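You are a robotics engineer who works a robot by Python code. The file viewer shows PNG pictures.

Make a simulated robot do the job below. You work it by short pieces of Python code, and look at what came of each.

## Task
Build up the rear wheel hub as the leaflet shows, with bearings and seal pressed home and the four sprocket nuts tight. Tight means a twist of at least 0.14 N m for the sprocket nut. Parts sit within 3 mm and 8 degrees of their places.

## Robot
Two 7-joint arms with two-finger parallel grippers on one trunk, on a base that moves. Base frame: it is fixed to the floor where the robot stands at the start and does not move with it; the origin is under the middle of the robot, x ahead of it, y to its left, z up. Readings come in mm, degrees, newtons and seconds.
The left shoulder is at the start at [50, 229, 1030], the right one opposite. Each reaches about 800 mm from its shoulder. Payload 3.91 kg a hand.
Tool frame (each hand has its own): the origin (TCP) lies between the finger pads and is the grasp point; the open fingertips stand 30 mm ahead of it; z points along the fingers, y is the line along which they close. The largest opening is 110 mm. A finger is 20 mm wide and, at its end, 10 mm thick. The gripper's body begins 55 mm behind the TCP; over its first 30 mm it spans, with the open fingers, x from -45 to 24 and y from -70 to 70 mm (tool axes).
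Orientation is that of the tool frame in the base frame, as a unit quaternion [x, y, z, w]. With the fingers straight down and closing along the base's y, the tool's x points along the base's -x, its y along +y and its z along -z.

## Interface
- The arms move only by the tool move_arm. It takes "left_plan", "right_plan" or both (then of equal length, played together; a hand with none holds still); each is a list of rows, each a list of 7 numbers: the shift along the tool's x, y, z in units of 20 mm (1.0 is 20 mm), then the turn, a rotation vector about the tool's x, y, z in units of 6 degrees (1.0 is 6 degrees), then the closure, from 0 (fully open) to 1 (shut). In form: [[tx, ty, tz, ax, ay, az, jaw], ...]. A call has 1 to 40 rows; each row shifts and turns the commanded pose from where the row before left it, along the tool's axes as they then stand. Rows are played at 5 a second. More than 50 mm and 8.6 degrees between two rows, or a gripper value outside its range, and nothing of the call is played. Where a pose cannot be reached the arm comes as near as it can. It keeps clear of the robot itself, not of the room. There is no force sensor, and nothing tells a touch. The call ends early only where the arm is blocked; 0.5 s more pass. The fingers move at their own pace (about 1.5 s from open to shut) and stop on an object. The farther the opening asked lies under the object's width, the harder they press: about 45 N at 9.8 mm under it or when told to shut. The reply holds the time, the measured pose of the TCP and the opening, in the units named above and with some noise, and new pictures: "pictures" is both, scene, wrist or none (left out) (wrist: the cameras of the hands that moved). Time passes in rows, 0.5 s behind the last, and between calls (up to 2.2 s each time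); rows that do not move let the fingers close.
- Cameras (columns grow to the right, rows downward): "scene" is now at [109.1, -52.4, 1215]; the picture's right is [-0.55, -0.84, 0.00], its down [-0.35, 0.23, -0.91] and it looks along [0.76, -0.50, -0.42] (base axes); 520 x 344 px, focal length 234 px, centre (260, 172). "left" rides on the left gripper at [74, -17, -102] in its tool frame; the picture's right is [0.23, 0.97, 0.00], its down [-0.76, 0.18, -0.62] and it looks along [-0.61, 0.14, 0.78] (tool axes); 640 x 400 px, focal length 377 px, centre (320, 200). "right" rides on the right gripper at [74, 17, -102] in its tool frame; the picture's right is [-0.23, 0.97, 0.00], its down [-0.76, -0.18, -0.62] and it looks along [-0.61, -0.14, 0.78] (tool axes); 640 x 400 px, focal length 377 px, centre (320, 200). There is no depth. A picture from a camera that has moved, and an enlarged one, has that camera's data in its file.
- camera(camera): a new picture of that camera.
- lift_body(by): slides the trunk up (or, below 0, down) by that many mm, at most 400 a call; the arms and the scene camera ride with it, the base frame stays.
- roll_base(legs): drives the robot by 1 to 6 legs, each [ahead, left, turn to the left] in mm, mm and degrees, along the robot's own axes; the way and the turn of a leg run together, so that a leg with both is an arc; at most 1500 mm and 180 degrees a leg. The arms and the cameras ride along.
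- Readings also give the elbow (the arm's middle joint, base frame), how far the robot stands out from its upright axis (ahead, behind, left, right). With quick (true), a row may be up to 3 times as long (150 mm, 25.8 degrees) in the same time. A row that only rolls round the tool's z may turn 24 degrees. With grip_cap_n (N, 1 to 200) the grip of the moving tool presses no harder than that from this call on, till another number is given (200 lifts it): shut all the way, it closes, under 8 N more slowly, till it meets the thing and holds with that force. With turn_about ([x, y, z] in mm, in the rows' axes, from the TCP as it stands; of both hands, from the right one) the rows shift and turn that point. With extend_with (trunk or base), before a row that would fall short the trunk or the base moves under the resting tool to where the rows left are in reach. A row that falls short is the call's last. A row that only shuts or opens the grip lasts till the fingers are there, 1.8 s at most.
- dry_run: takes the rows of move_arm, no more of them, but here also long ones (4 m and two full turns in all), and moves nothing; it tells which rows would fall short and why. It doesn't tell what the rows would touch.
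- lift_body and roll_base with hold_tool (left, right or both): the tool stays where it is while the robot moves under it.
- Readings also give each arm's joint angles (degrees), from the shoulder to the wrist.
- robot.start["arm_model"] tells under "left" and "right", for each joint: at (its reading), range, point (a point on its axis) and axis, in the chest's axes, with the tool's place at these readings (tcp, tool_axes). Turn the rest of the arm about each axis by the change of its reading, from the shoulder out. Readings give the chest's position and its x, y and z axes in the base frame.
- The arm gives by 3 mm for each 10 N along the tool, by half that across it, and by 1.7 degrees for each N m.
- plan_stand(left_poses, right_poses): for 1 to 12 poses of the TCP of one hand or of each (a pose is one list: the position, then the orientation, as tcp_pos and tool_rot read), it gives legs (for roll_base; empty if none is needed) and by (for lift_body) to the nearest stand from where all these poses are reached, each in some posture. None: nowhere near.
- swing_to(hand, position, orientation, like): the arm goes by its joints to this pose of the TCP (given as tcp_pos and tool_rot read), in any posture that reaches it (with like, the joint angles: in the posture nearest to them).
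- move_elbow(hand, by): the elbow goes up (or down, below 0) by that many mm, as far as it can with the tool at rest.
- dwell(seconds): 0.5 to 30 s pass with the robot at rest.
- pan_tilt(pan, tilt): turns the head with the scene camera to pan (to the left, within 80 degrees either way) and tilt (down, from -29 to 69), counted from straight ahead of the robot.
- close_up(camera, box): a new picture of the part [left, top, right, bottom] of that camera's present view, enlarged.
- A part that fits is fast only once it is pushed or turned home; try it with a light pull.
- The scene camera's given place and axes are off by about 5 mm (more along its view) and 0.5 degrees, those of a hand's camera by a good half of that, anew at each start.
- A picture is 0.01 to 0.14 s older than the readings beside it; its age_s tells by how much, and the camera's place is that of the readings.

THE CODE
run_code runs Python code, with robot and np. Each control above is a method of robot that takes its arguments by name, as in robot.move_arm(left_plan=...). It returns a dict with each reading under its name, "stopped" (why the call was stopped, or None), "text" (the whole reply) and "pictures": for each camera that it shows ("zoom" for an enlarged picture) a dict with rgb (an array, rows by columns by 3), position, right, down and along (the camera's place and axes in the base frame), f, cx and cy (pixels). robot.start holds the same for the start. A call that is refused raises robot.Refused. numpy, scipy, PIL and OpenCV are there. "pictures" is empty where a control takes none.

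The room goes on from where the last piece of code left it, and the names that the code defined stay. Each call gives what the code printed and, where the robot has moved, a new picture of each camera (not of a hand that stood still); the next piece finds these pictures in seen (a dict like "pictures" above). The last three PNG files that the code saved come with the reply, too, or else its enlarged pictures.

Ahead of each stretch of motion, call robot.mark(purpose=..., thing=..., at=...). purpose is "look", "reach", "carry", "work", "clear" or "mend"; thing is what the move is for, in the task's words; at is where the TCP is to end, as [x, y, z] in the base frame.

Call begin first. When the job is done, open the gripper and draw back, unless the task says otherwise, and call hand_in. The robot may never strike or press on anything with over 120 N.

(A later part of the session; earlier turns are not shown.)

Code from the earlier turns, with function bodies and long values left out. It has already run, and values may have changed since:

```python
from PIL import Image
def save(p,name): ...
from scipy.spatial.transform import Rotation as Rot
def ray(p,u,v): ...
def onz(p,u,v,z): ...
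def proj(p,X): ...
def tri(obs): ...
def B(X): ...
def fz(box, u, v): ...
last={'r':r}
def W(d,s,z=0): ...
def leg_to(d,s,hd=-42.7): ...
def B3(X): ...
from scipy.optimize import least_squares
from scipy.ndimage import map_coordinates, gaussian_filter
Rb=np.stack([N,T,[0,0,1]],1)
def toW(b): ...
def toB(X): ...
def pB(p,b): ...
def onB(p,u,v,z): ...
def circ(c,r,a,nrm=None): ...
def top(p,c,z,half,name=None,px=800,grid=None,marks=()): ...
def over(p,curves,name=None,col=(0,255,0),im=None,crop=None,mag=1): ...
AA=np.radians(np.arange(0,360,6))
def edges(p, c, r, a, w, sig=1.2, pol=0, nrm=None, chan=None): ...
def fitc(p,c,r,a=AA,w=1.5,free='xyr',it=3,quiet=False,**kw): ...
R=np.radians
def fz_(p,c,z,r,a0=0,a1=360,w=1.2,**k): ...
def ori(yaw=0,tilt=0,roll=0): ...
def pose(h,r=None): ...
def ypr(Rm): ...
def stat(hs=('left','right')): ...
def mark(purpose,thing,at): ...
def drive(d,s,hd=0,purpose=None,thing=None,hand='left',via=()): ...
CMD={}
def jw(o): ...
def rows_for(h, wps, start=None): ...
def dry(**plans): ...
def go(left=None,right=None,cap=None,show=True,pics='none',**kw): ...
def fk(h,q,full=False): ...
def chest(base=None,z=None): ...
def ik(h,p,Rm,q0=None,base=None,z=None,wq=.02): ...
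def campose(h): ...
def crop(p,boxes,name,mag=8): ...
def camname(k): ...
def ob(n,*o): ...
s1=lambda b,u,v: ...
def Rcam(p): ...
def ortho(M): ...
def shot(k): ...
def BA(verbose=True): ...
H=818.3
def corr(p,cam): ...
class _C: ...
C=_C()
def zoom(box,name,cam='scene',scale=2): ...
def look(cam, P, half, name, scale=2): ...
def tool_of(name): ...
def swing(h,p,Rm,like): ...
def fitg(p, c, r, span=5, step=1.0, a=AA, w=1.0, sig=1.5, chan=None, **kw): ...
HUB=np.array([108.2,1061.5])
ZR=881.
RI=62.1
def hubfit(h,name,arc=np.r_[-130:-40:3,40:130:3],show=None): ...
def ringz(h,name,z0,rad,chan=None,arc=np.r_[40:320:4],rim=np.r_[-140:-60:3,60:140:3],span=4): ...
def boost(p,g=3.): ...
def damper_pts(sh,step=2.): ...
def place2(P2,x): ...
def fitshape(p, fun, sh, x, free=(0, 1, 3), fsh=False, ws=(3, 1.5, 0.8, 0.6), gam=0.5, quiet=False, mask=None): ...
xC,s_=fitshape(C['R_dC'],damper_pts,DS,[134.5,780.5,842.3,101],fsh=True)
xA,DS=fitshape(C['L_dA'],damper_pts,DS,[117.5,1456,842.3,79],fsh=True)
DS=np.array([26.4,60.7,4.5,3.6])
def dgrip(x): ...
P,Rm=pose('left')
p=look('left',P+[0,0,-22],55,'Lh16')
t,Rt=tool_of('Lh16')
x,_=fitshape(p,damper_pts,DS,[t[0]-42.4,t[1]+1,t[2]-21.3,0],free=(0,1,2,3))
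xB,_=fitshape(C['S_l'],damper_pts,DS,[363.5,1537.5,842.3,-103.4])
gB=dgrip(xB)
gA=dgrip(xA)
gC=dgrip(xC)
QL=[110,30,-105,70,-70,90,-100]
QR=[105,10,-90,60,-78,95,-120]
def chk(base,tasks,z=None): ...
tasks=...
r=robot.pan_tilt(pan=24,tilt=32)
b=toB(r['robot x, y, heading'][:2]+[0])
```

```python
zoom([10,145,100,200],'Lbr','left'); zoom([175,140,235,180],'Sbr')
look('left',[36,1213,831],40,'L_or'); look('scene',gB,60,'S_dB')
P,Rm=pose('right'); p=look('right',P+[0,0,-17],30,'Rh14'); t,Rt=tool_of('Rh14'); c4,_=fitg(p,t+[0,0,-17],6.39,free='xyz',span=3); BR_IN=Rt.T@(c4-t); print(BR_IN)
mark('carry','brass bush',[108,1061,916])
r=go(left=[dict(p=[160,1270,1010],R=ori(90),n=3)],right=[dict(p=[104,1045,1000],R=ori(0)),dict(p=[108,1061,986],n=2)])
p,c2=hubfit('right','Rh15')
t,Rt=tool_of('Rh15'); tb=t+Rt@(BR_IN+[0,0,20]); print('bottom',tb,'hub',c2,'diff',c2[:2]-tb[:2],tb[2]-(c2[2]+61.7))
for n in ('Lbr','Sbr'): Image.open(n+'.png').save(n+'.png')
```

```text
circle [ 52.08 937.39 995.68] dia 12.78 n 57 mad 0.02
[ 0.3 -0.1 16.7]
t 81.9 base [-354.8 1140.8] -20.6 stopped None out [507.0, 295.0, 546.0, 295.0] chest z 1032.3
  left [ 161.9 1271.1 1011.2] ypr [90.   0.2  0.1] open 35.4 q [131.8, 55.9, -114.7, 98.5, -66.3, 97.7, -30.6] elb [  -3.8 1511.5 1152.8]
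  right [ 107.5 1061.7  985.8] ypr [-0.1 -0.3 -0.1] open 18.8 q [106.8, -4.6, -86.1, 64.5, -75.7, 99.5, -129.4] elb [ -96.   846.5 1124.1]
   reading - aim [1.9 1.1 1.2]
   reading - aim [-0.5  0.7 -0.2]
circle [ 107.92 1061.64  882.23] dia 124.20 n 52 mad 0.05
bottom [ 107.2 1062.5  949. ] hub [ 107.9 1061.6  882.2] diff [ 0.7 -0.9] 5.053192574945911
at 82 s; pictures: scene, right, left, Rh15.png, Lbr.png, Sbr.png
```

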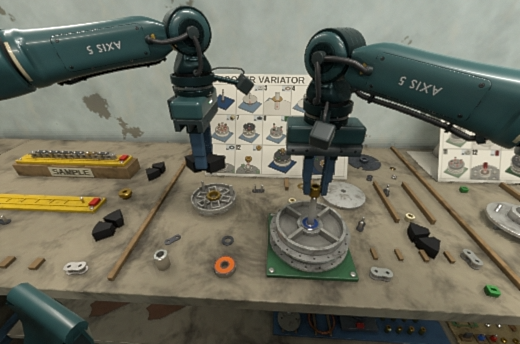

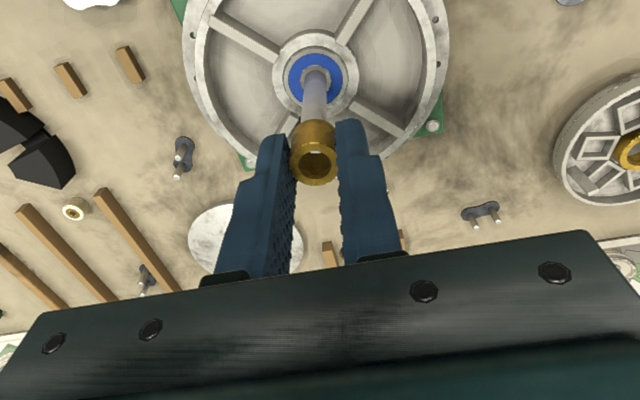

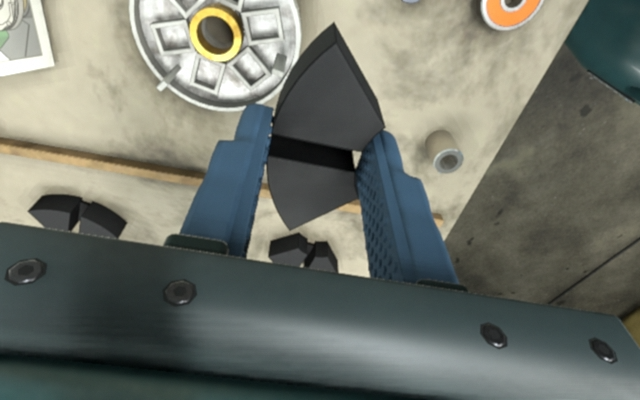

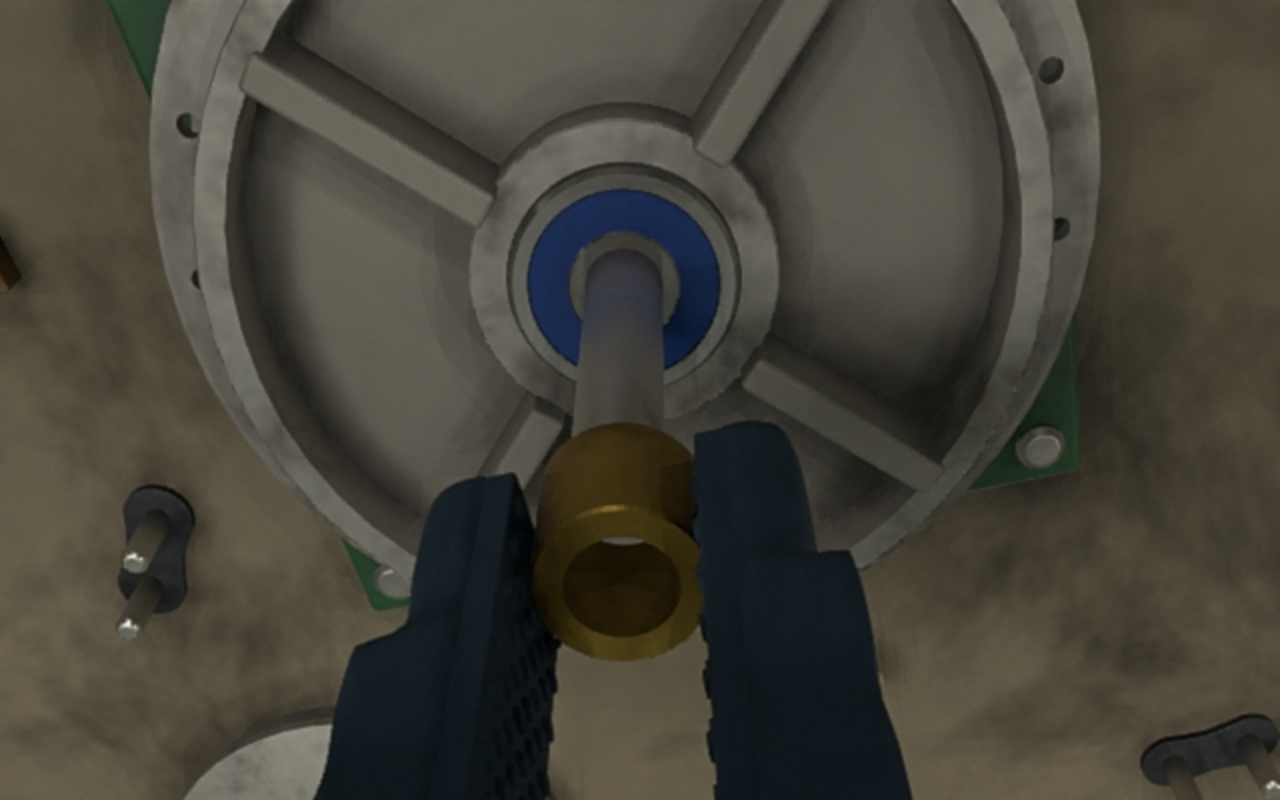

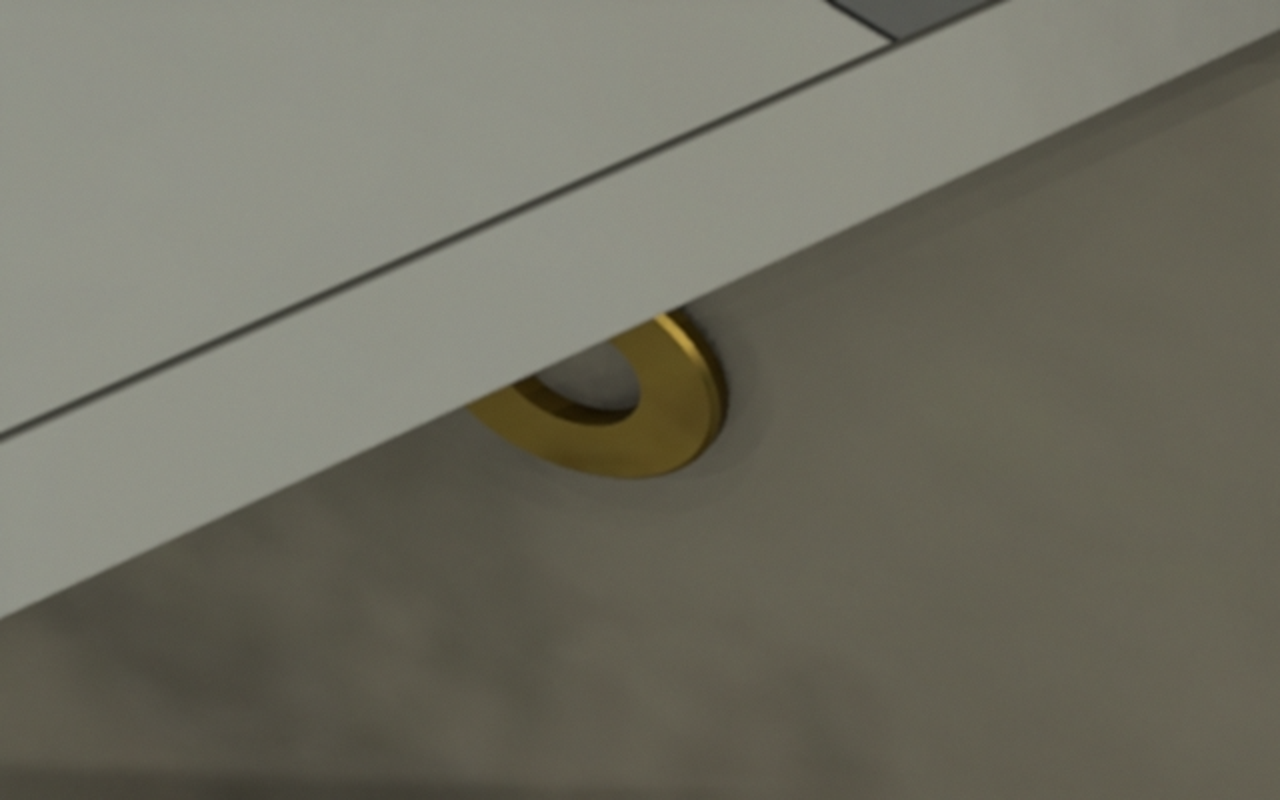

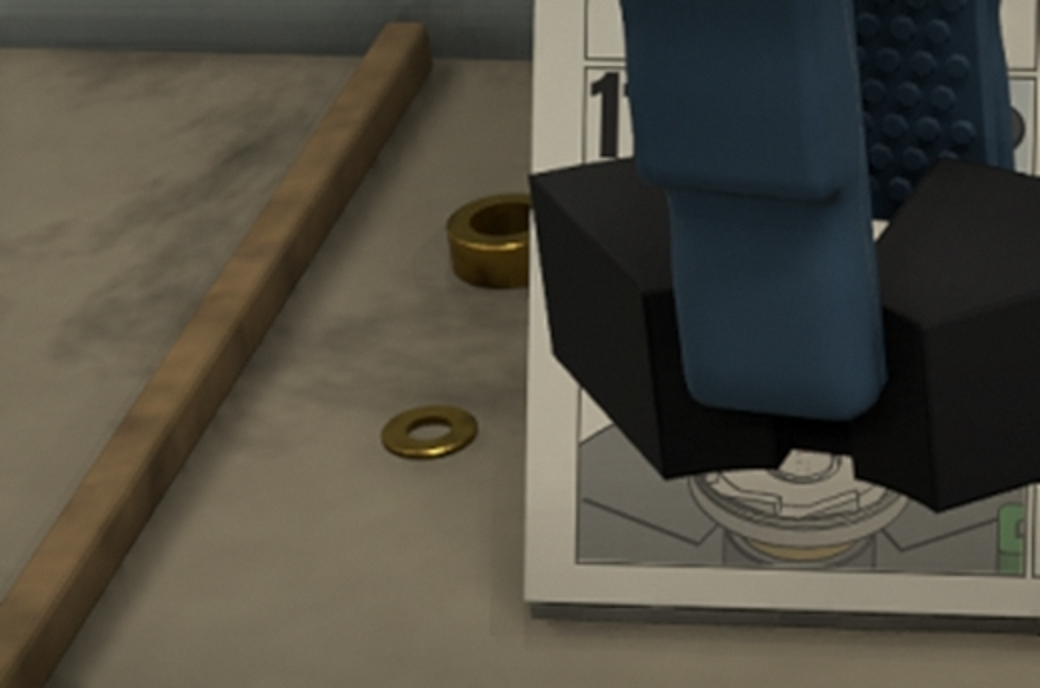

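```python
W4=onB(C['Sbr'],429,429,820); print('w4',W4,'leaflet corner',onB(C['Sbr'],528,617,H),'batten',onB(C['Sbr'],250,370,H),onB(C['Sbr'],432,70,H),'bush',onB(C['Sbr'],502,217,829))
r=go(right=[dict(d=[.5,-.7,-3],n=1),dict(d=[0,0,-8],n=2),dict(d=[0,0,-10],n=2)])
P,Rm=pose('right')
if P[2]<CMD['right'][0][2]+3.5:
    r=go(right=[dict(d=[0,0,-38],n=3),dict(d=[0,0,-9],n=2)])
    look('scene',[108,1061,890],40,'S14')
    mark('clear','brass bush',[108,1061,1000])
    if r['stopped'] is None and pose('right')[0][2]<CMD['right'][0][2]+3.5:
        r=go(right=[dict(n=1,o=32)],show=False)
        r=go(right=[dict(d=[0,0,78],n=2)])
        ringz('right','Rh16',899.3,10,arc=np.r_[60:300:4],span=2,rim=np.r_[-130:-40:3,40:130:3])
```

```text
w4 [ 413.9 1375.9  820. ] leaflet corner [ 353.3 1341.   818.3] batten [ 436.9 1418.4  818.3] [ 572.3 1420.7  818.3] bush [ 483.3 1379.4  829. ]
t 83.2 base [-354.8 1140.8] -20.6 stopped None out [508.0, 295.0, 546.0, 295.0] chest z 1032.3
  right [ 107.  1059.5  965.9] ypr [ 0.2 -0.1 -0. ] open 18.8 q [104.8, -3.9, -87.3, 66.4, -77.0, 97.5, -129.1] elb [ -95.1  841.7 1112.5]
   reading - aim [-1.5 -0.8  0.9]
t 84.5 base [-354.8 1140.8] -20.6 stopped None out [508.0, 295.0, 546.0, 295.0] chest z 1032.4
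  right [ 106.5 1062.3  916.6] ypr [ 0.2 -0.   0.1] open 18.8 q [100.4, -2.9, -90.1, 69.8, -80.0, 93.1, -127.7] elb [ -89.8  834.1 1091.1]
   reading - aim [-2.   2.  -1.4]
t 86.0 base [-354.8 1140.8] -20.6 stopped None out [505.0, 295.0, 546.0, 295.0] chest z 1032.3
  right [ 104.7 1062.5  995.3] ypr [0.4 0.1 0.1] open 31.6 q [107.3, -4.7, -85.1, 64.3, -75.7, 100.4, -129.7] elb [ -99.   848.6 1126.3]
   reading - aim [-3.8  2.2 -0.7]
circle [ 110.11 1060.28  897.8 ] dia 19.98 n 58 mad 0.16
ring over rim 17.03 tips over rim 82.91 hub-tcp [ 2.9 -2.1]
at 86 s; pictures: scene, right, S14.png, Rh16.png
```

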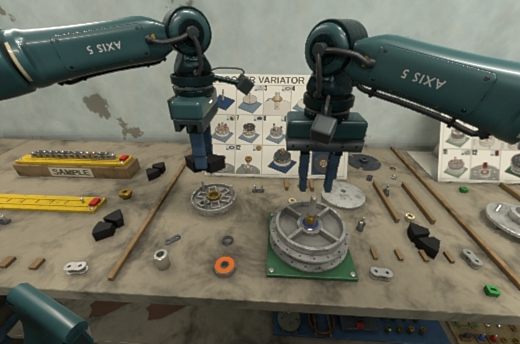

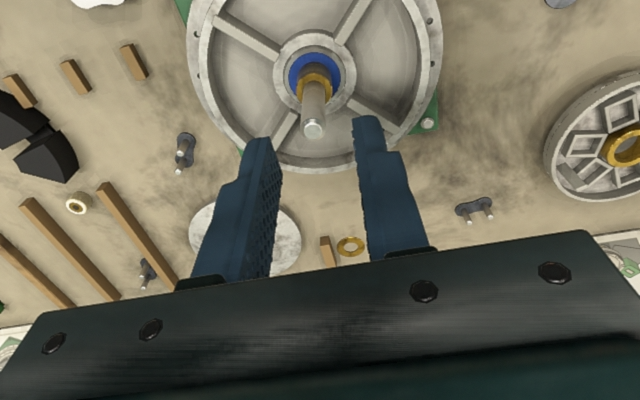

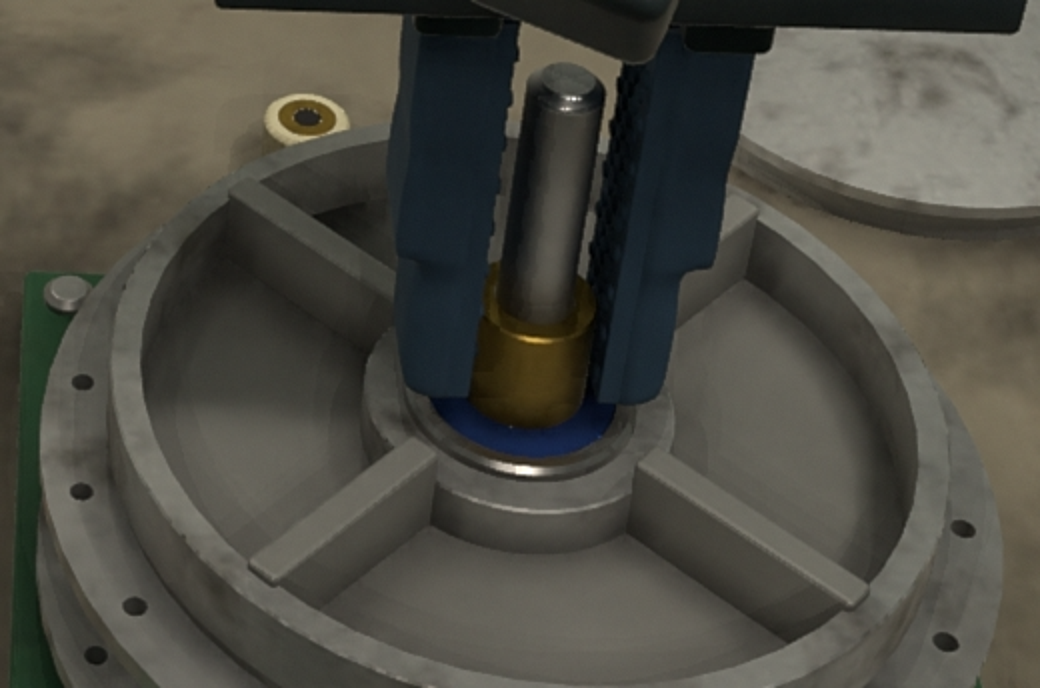

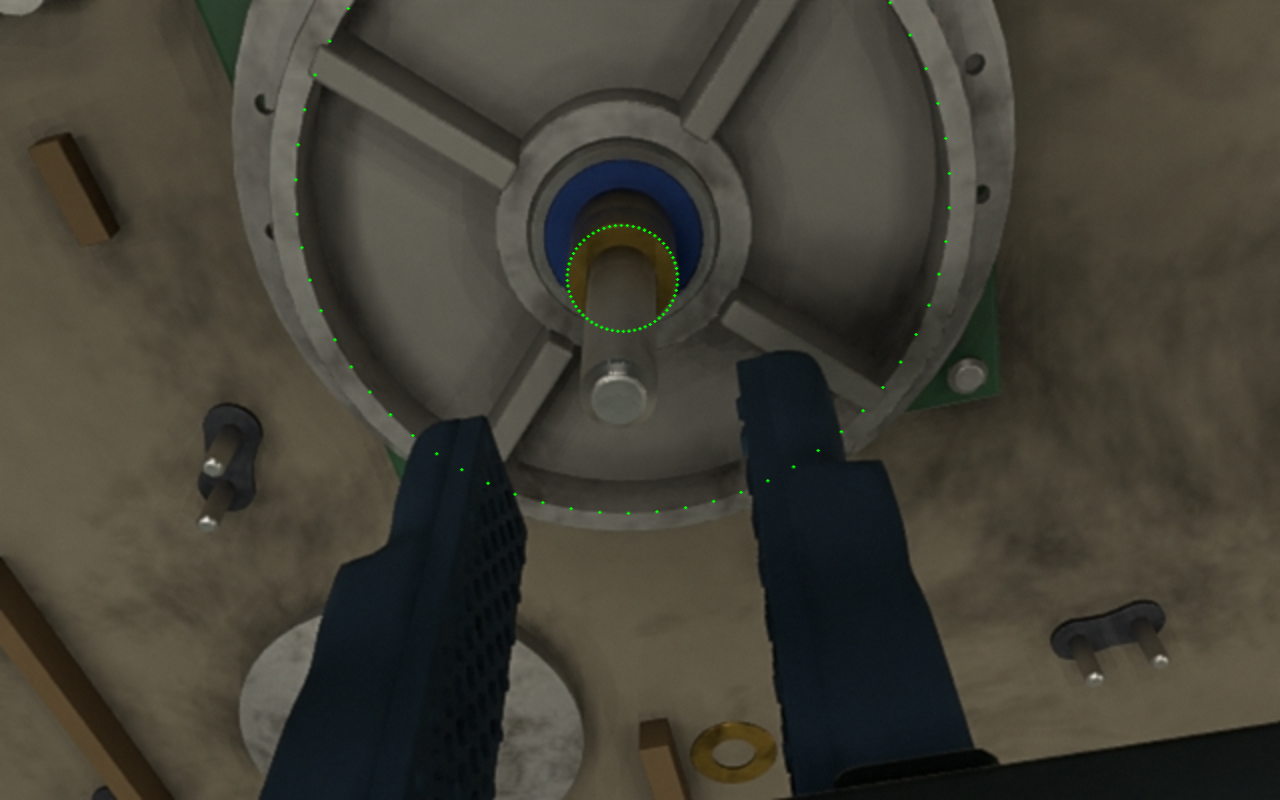

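```python
def hub_pts(sh):
    ri,hw=sh; P=[];Nn=[]
    for k in range(4):
        a=np.pi/4+k*np.pi/2; u=np.array([np.cos(a),np.sin(a)]); n=np.array([-u[1],u[0]])
        for t in np.linspace(28,58,8):
            for sg in (1,-1): P.append(u*t+sg*hw*n);Nn.append(sg*n)
        for b in np.radians(np.linspace(6,84,20)):
            v=np.array([np.cos(a+b),np.sin(a+b)]);P.append(ri*v);Nn.append(v)
    return np.array(P),np.array(Nn)
for n in ('Rh16','Rh11','Lh7','L_hub3'):
    x,sh=fitshape(C[n],hub_pts,[RI,2.6],[109,1061,881.3,0],fsh=True,ws=(2.5,1.5,.8,.6))
mark('carry','damper',[150.6,1061.5,913])
PRr=[dict(p=[gC[0],gC[1]+20,960],R=ori(xC[3]-90),o=50),dict(p=[gC[0],gC[1],898],v=30)]
PL=[dict(n=1),dict(p=[151.5,1075,990],v=36),dict(p=[151,1060,975],n=1),dict(p=[150.9,1060,936],n=2)]
dry(left=PL,right=PRr); r=go(left=PL,right=PRr)
p=zoom([100,0,540,275],'Lh17','left')
```

```text
shape [ 110.3  1060.33  881.3     0.43] [61.9   2.84] n 115 mad 0.17
shape [ 109.74 1060.19  881.3     0.44] [62.35  2.82] n 112 mad 0.17
shape [ 106.96 1061.98  881.3     0.38] [61.64  2.78] n 103 mad 0.09
shape [ 109.89 1061.74  881.3     0.38] [62.4   2.13] n 109 mad 0.10
10 rows: every row is in reach
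t 88.6 base [-354.8 1140.8] -20.6 stopped None out [610.0, 295.0, 406.0, 398.0] chest z 1034.2
  left [ 153.2 1061.5  936.1] ypr [90.   0.   0.1] open 35.4 q [116.8, 23.4, -112.7, 84.5, -64.2, 82.1, -15.4] elb [  57.4 1342.4 1158.9]
  right [125.6 822.  899.8] ypr [12. -0.  0.] open 49.6 q [96.4, 23.6, -90.5, 70.4, -85.2, 93.8, -165.3] elb [-151.1  704.2 1065.4]
   reading - aim [2.3 1.5 0.1]
   reading - aim [-0.3 -0.6  1.8]
at 89 s; pictures: scene, right, left, Lh17.png
```

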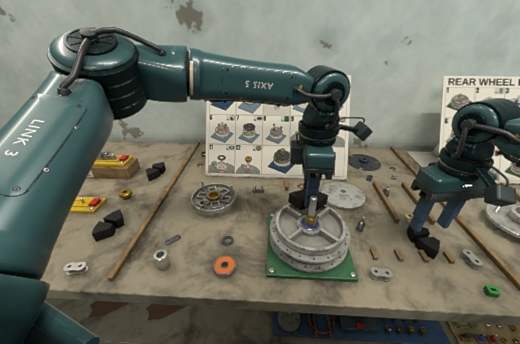

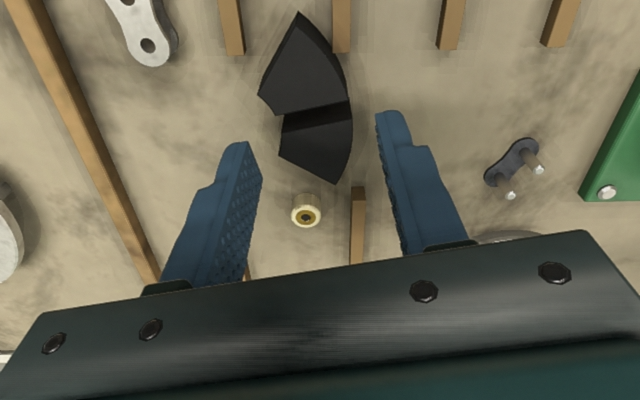

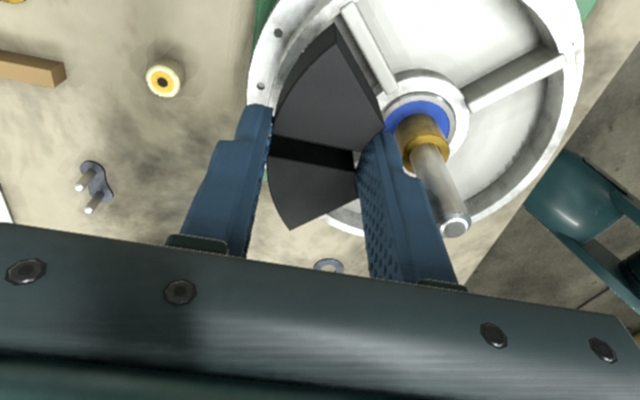

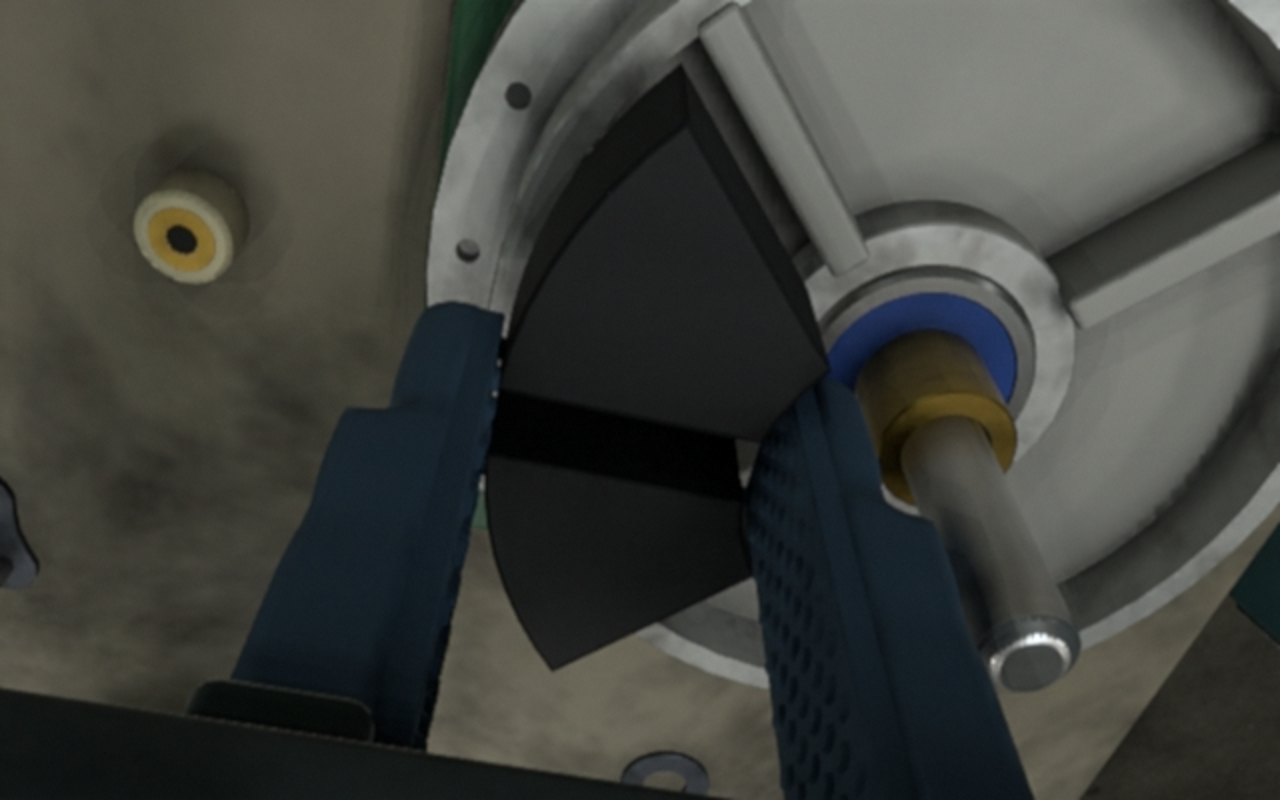

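```python
def multi(p,c,circs,ws=(2.5,1.2,.7),free=(0,1,2),quiet=False):
    # concentric circles (r,dz,arc,chan) about a vertical axis through c
    c=np.array(c,float); oo=toB(p['position']); free=list(free)
    for w in ws:
        E=[]
        for rr,dz,arc,ch in circs:
            uv,st=edges(p,c+[0,0,dz],rr,R(np.asarray(arc,float)),min(w,rr*.35),chan=ch)
            if len(uv): E.append((rr,dz,np.array([ray(p,*q)[1] for q in uv[st>.2*np.median(st)]])@Rb))
        def res(y):
            cc=c.copy();cc[free]=y
            return np.concatenate([np.linalg.norm((oo+dd*((cc[2]+dz-oo[2])/dd[:,2])[:,None])[:,:2]-cc[:2],axis=1)-rr for rr,dz,dd in E])
        s=least_squares(res,c[free],loss='cauchy',f_scale=w/6); c[free]=s.x
    if not quiet: print('multi',np.array2string(c,precision=2),len(s.fun),'mad %.2f'%np.median(abs(s.fun)))
    return c
def pocket(h,name,th,ang=None):
    p=zoom([20,0,620,375],name,h); t,Rt=tool_of(name); yaw=ypr(Rt)[0]
    x,_=fitshape(p,damper_pts,DS,[t[0]-42.4*np.cos(R(th)),t[1]-42.4*np.sin(R(th)),t[2]-21.5,th],free=(0,1,2,3))
    camdir=yaw+180
    far=[a for a in np.arange(0,360,3) if abs((a-th+180)%360-180)>60]
    near=[a for a in np.arange(camdir-70,camdir+70,4) if abs((a-th+180)%360-180)>55]
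    c=multi(p,[HUB[0],HUB[1],ZR],[(RI,0,far,None),(15.3,-2.05,near,[-1,0,1])])
    over(boost(p,2.2),[place2(damper_pts(DS)[0],x)[0],circ(c,RI,AA),circ(c+[0,0,-2.05],15.3,AA),circ(c+[0,0,61.7],4,AA[::3])],name)
    d=np.r_[c[:2]-x[:2],c[2]-(x[2]-24)]; da=(th+.4-x[3]+180)%360-180; print('move',d,'turn %.2f'%da); return d,da
d,da=pocket('left','Lh18',0)
p=look('right',gC,55,'Rh17'); x,_=fitshape(p,damper_pts,DS,xC,free=(0,1,2,3)); dR=dgrip(x)-tool_of('Rh17')[0]; print(dR,x[3]-90-ypr(tool_of('Rh17')[1])[0])
```

```text
shape [ 108.05 1062.32  913.71   -0.09] [26.4 60.7  4.5  3.6] n 88 mad 0.10
multi [ 106.01 1063.54  878.71] 45 mad 0.30
move [ -2.    1.2 -11. ] turn 0.49
shape [134.46 780.13 840.88 101.47] [26.4 60.7  4.5  3.6] n 90 mad 0.07
[ -0.7  -1.9 -55.7] -0.5183765809653327
at 89 s; pictures: Lh18.png, Rh17.png
```

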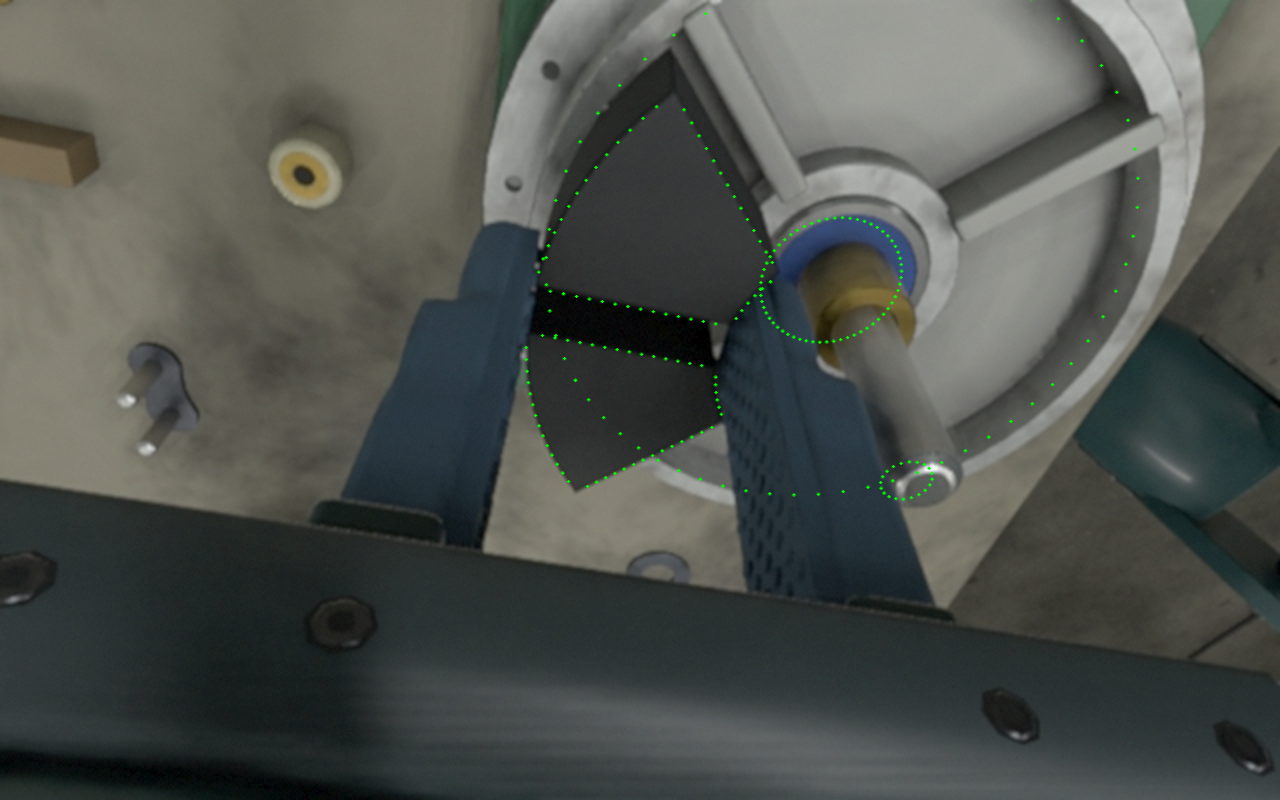

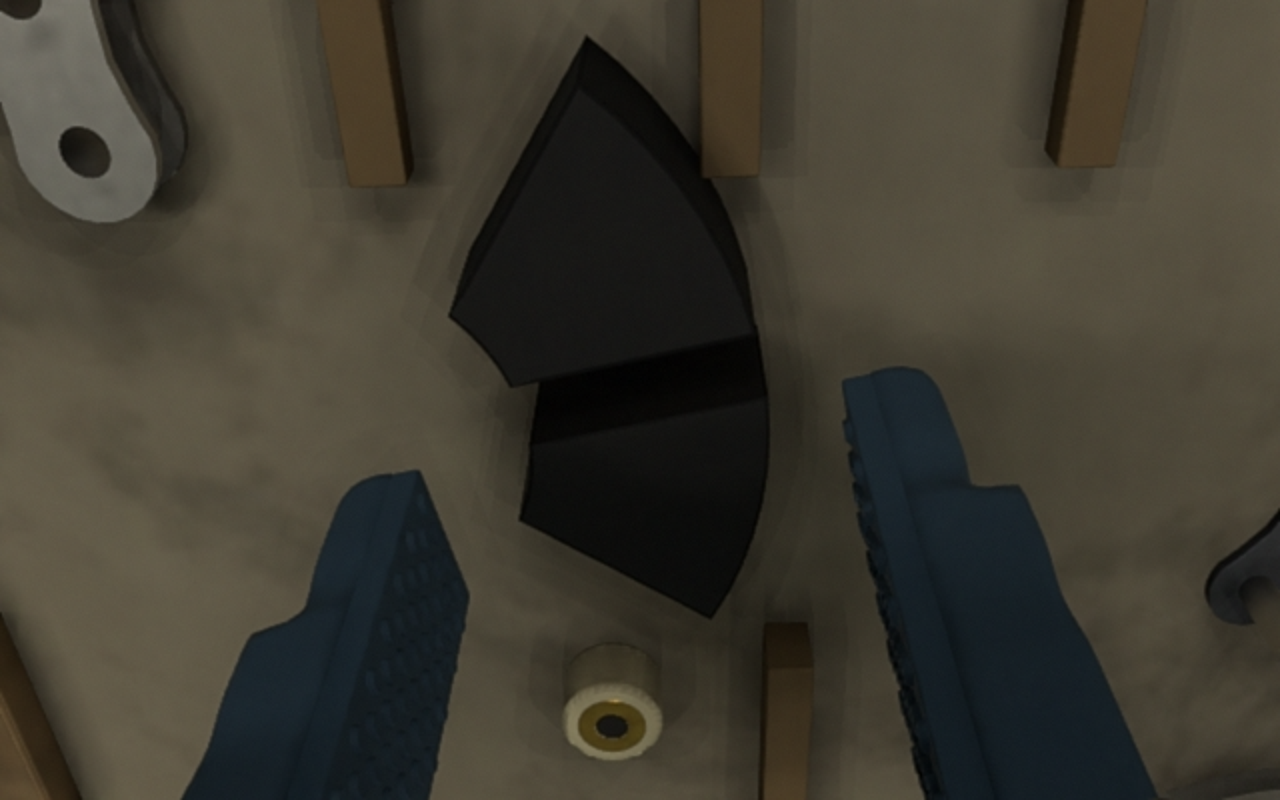

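```python
def coarse(p,c,circs,span=6,zs=(0,),step=.6):
    img=np.asarray(p['rgb']).astype(float); ppm=np.linalg.norm(pB(p,np.array(c)+[0,1,0])-pB(p,c)); sg=max(1,ppm*.3)
    sm=np.stack([gaussian_filter(img[...,i],sg) for i in range(3)],-1); g=np.arange(-span,span+.01,step)
    cs=np.array([[c[0]+a,c[1]+b,c[2]+z] for a in g for b in g for z in zs]); sc=np.zeros(len(cs))
    for rr,dz,arc,ch in circs:
        a=R(np.asarray(arc,float)); chs=[sm@np.array(ch,float)] if ch is not None else [sm[...,i] for i in range(3)]
        u1=pB(p,cs[:,None]+circ([0,0,dz],rr-.5,a));u2=pB(p,cs[:,None]+circ([0,0,dz],rr+.5,a))
        m=np.sqrt(sum((map_coordinates(x,[u1[...,1],u1[...,0]],order=1,mode='nearest')-map_coordinates(x,[u2[...,1],u2[...,0]],order=1,mode='nearest'))**2 for x in chs))
        sc+=np.sqrt(m).mean(1)
    return cs[sc.argmax()]
def pocket(h,name,th,new=True,rim=None):
    p=zoom([20,0,620,375],name,h) if new else C[name]; t,Rt=tool_of(name); yaw=ypr(Rt)[0]
    x,_=fitshape(p,damper_pts,DS,[t[0]-42.4*np.cos(R(th)),t[1]-42.4*np.sin(R(th)),t[2]-21.5,th],free=(0,1,2,3))
    camdir=yaw+180
    far=[a for a in np.arange(0,360,3) if abs((a-th+180)%360-180)>60] if rim is None else rim
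    near=[a for a in np.arange(camdir-80,camdir+80,4) if abs((a-th+180)%360-180)>55]
    cs=[(RI,0,far,None),(15.3,-2.05,near,[-1,0,1]),(4,61.7,np.arange(0,360,15),None)]
    c=multi(p,coarse(p,[HUB[0],HUB[1],ZR],cs,zs=(-2,0,2)),cs[:2],ws=(1.2,.8,.6))
    over(boost(p,2.2),[place2(damper_pts(DS)[0],x)[0],circ(c,RI,AA),circ(c+[0,0,-2.05],15.3,AA),circ(c+[0,0,61.7],4,AA[::3])],name)
    d=np.r_[c[:2]-x[:2],c[2]-(x[2]-24)]; da=(th+.4-x[3]+180)%360-180; print('move',d,'turn %.2f'%da); return d,da
d,da=pocket('left','Lh18',0,False); pc=campose('left')
look('scene',[130,1061,900],50,'S15')
```

```text
shape [ 108.05 1062.32  913.71   -0.09] [26.4 60.7  4.5  3.6] n 88 mad 0.10
multi [ 105.06 1060.94  882.79] 75 mad 0.06
move [-3.  -1.4 -6.9] turn 0.49
  cam in tool [  74.91  -15.29 -102.89] [-0.6075  0.1389  0.782 ] [0.224  0.9746 0.001 ]
at 89 s; pictures: Lh18.png, S15.png
```

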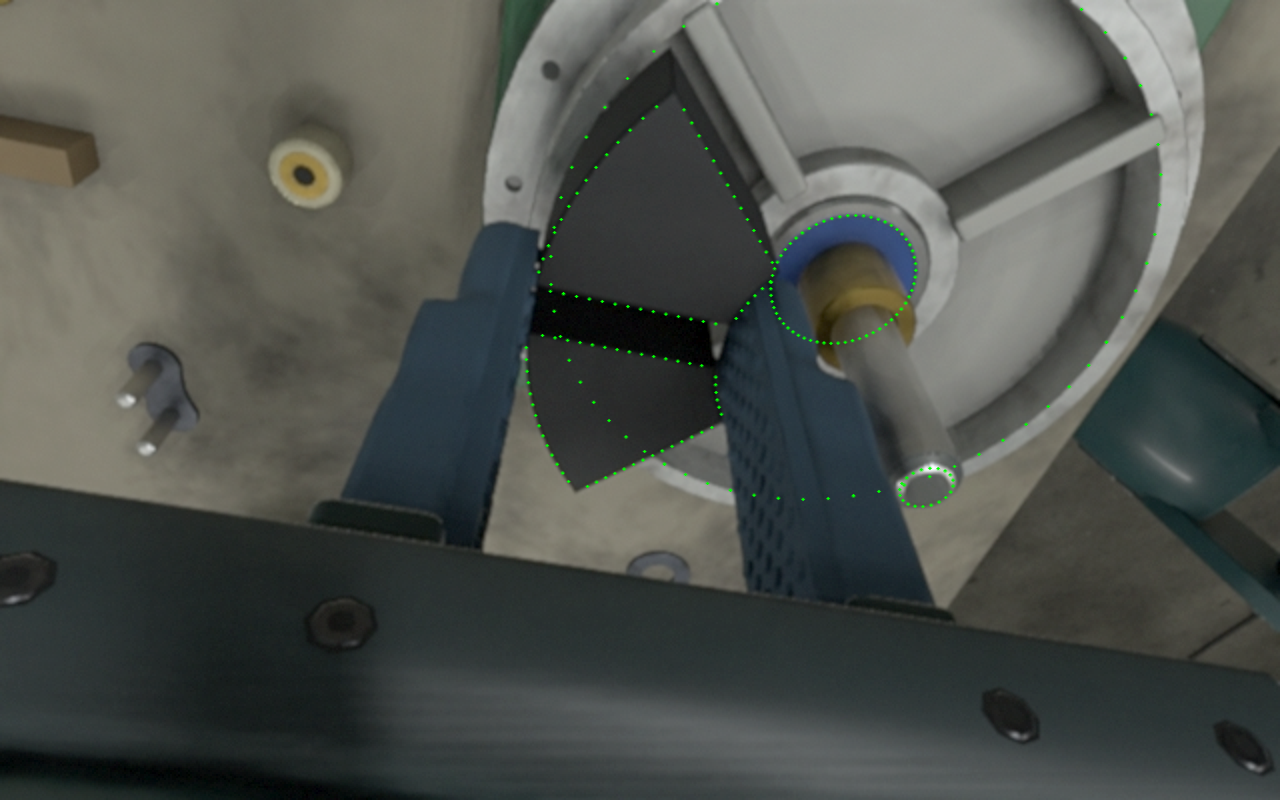

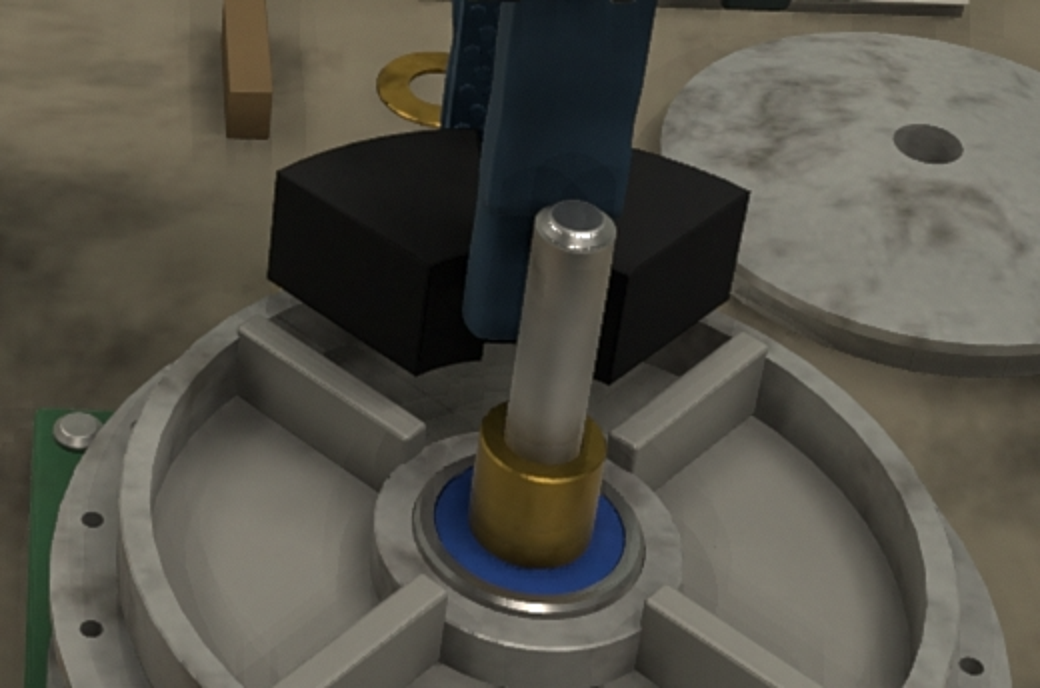

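```python
def rz(h,a): return Rot.from_euler('z',a,degrees=True).as_matrix()@CMD[h][1]
r=go(left=[dict(d=[d[0],d[1],-3.5],n=2,R=rz('left',da))],right=[dict(d=[dR[0],dR[1],-18],n=1,R=rz('right',-.5),o=47),dict(d=[0,0,dR[2]+21.5+18],n=2)])
d,da=pocket('left','Lh19',0)
p=look('right',gC,55,'Rh18'); x,_=fitshape(p,damper_pts,DS,xC,free=(0,1,2,3)); dR=dgrip(x)-tool_of('Rh18')[0]; print(dR,x[3]-90-ypr(tool_of('Rh18')[1])[0])
```

```text
t 89.5 base [-354.8 1140.8] -20.6 stopped None out [609.0, 295.0, 405.0, 402.0] chest z 1034.2
  left [ 150.  1059.2  933.6] ypr [90.3  0.   0.1] open 35.4 q [116.7, 23.1, -112.7, 84.8, -64.3, 81.7, -14.4] elb [  58.5 1343.1 1157.3]
  right [124.3 821.4 863.4] ypr [11.4 -0.   0. ] open 46.9 q [93.3, 24.2, -91.7, 71.5, -87.1, 90.6, -164.5] elb [-153.8  703.  1050.5]
   reading - aim [2.1 0.6 1.1]
   reading - aim [-0.9  0.8 -0.4]
shape [ 106.47 1059.18  911.54   -0.  ] [26.4 60.7  4.5  3.6] n 81 mad 0.09
multi [ 106.04 1061.15  882.25] 79 mad 0.07
move [-0.4  2.  -5.3] turn 0.40
shape [134.18 780.71 841.5  101.68] [26.4 60.7  4.5  3.6] n 88 mad 0.08
[  0.7  -0.7 -21.8] 0.2623794301568161
at 90 s; pictures: scene, right, left, Lh19.png, Rh18.png
```

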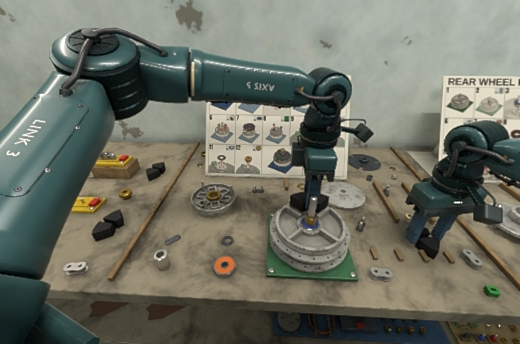

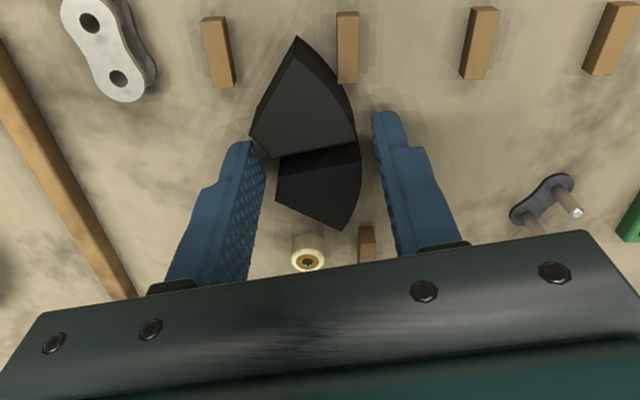

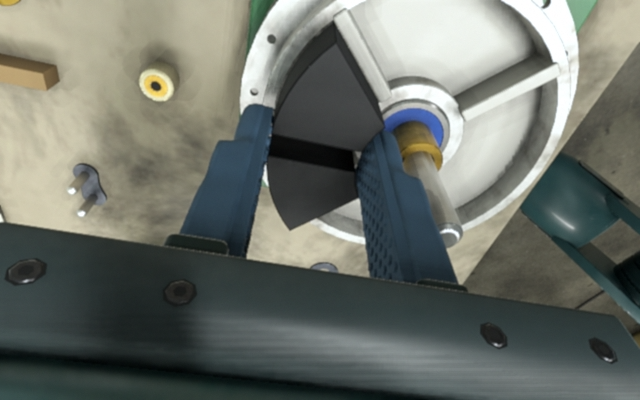

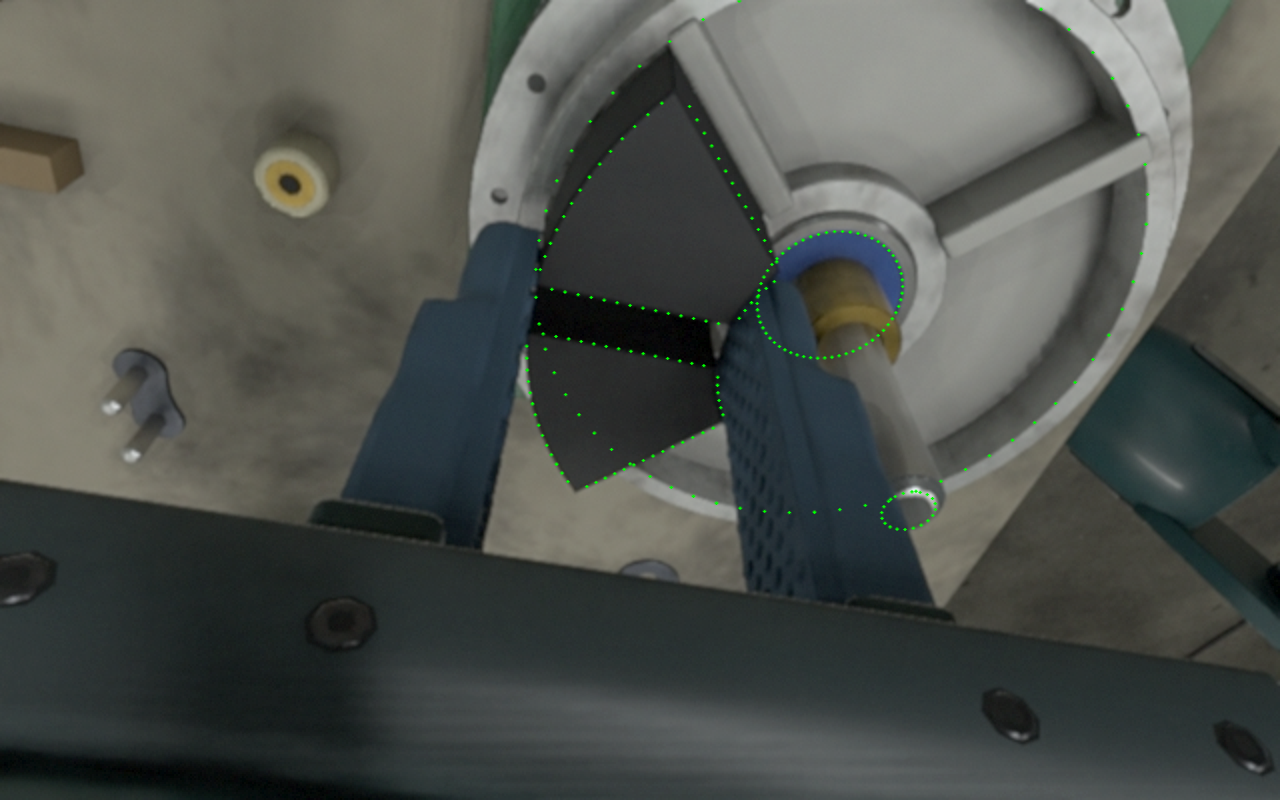

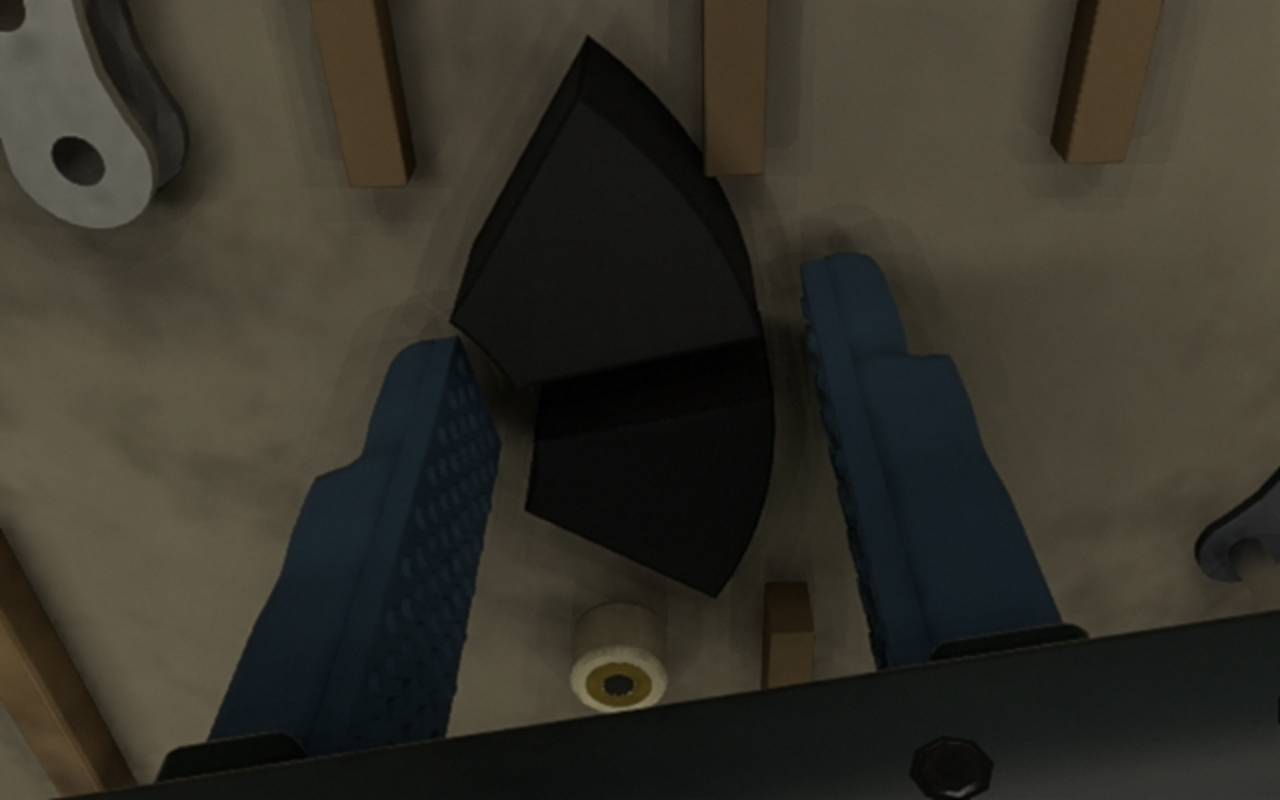

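```python
r=go(left=[dict(n=2)],right=[dict(d=[.4,-.4,-.2],n=1,o=42),dict(n=1,o=0)],cap=25)
d,da=pocket('left','Lh20',0)
p=look('right',gC,55,'Rh19'); x,_=fitshape(p,damper_pts,DS,xC,free=(0,1,2,3)); dR=dgrip(x)-tool_of('Rh19')[0]; print(dR,x[3]-90-ypr(tool_of('Rh19')[1])[0])
```

```text
t 90.8 base [-354.8 1140.8] -20.6 stopped None out [609.0, 295.0, 405.0, 401.0] chest z 1034.2
  left [ 150.1 1059.3  933.8] ypr [90.3  0.   0.1] open 35.4 q [116.7, 23.1, -112.7, 84.8, -64.3, 81.7, -14.4] elb [  58.6 1345.8 1158.4]
  right [125.7 821.9 864.4] ypr [11.4 -0.   0. ] open 35.3 q [93.3, 24.1, -91.7, 71.3, -87.1, 90.6, -164.6] elb [-149.3  702.9 1051.5]
   reading - aim [2.2 0.7 1.3]
   reading - aim [0.1 1.7 0.8]
shape [ 106.45 1059.28  911.62    0.01] [26.4 60.7  4.5  3.6] n 83 mad 0.08
multi [ 106.07 1061.1   882.02] 80 mad 0.06
move [-0.4  1.8 -5.6] turn 0.39
shape [134.52 780.86 842.58 102.68] [26.4 60.7  4.5  3.6] n 79 mad 0.11
[ -0.6  -0.7 -20.8] 1.1659758268455551
at 91 s; pictures: scene, right, Lh20.png, Rh19.png
```

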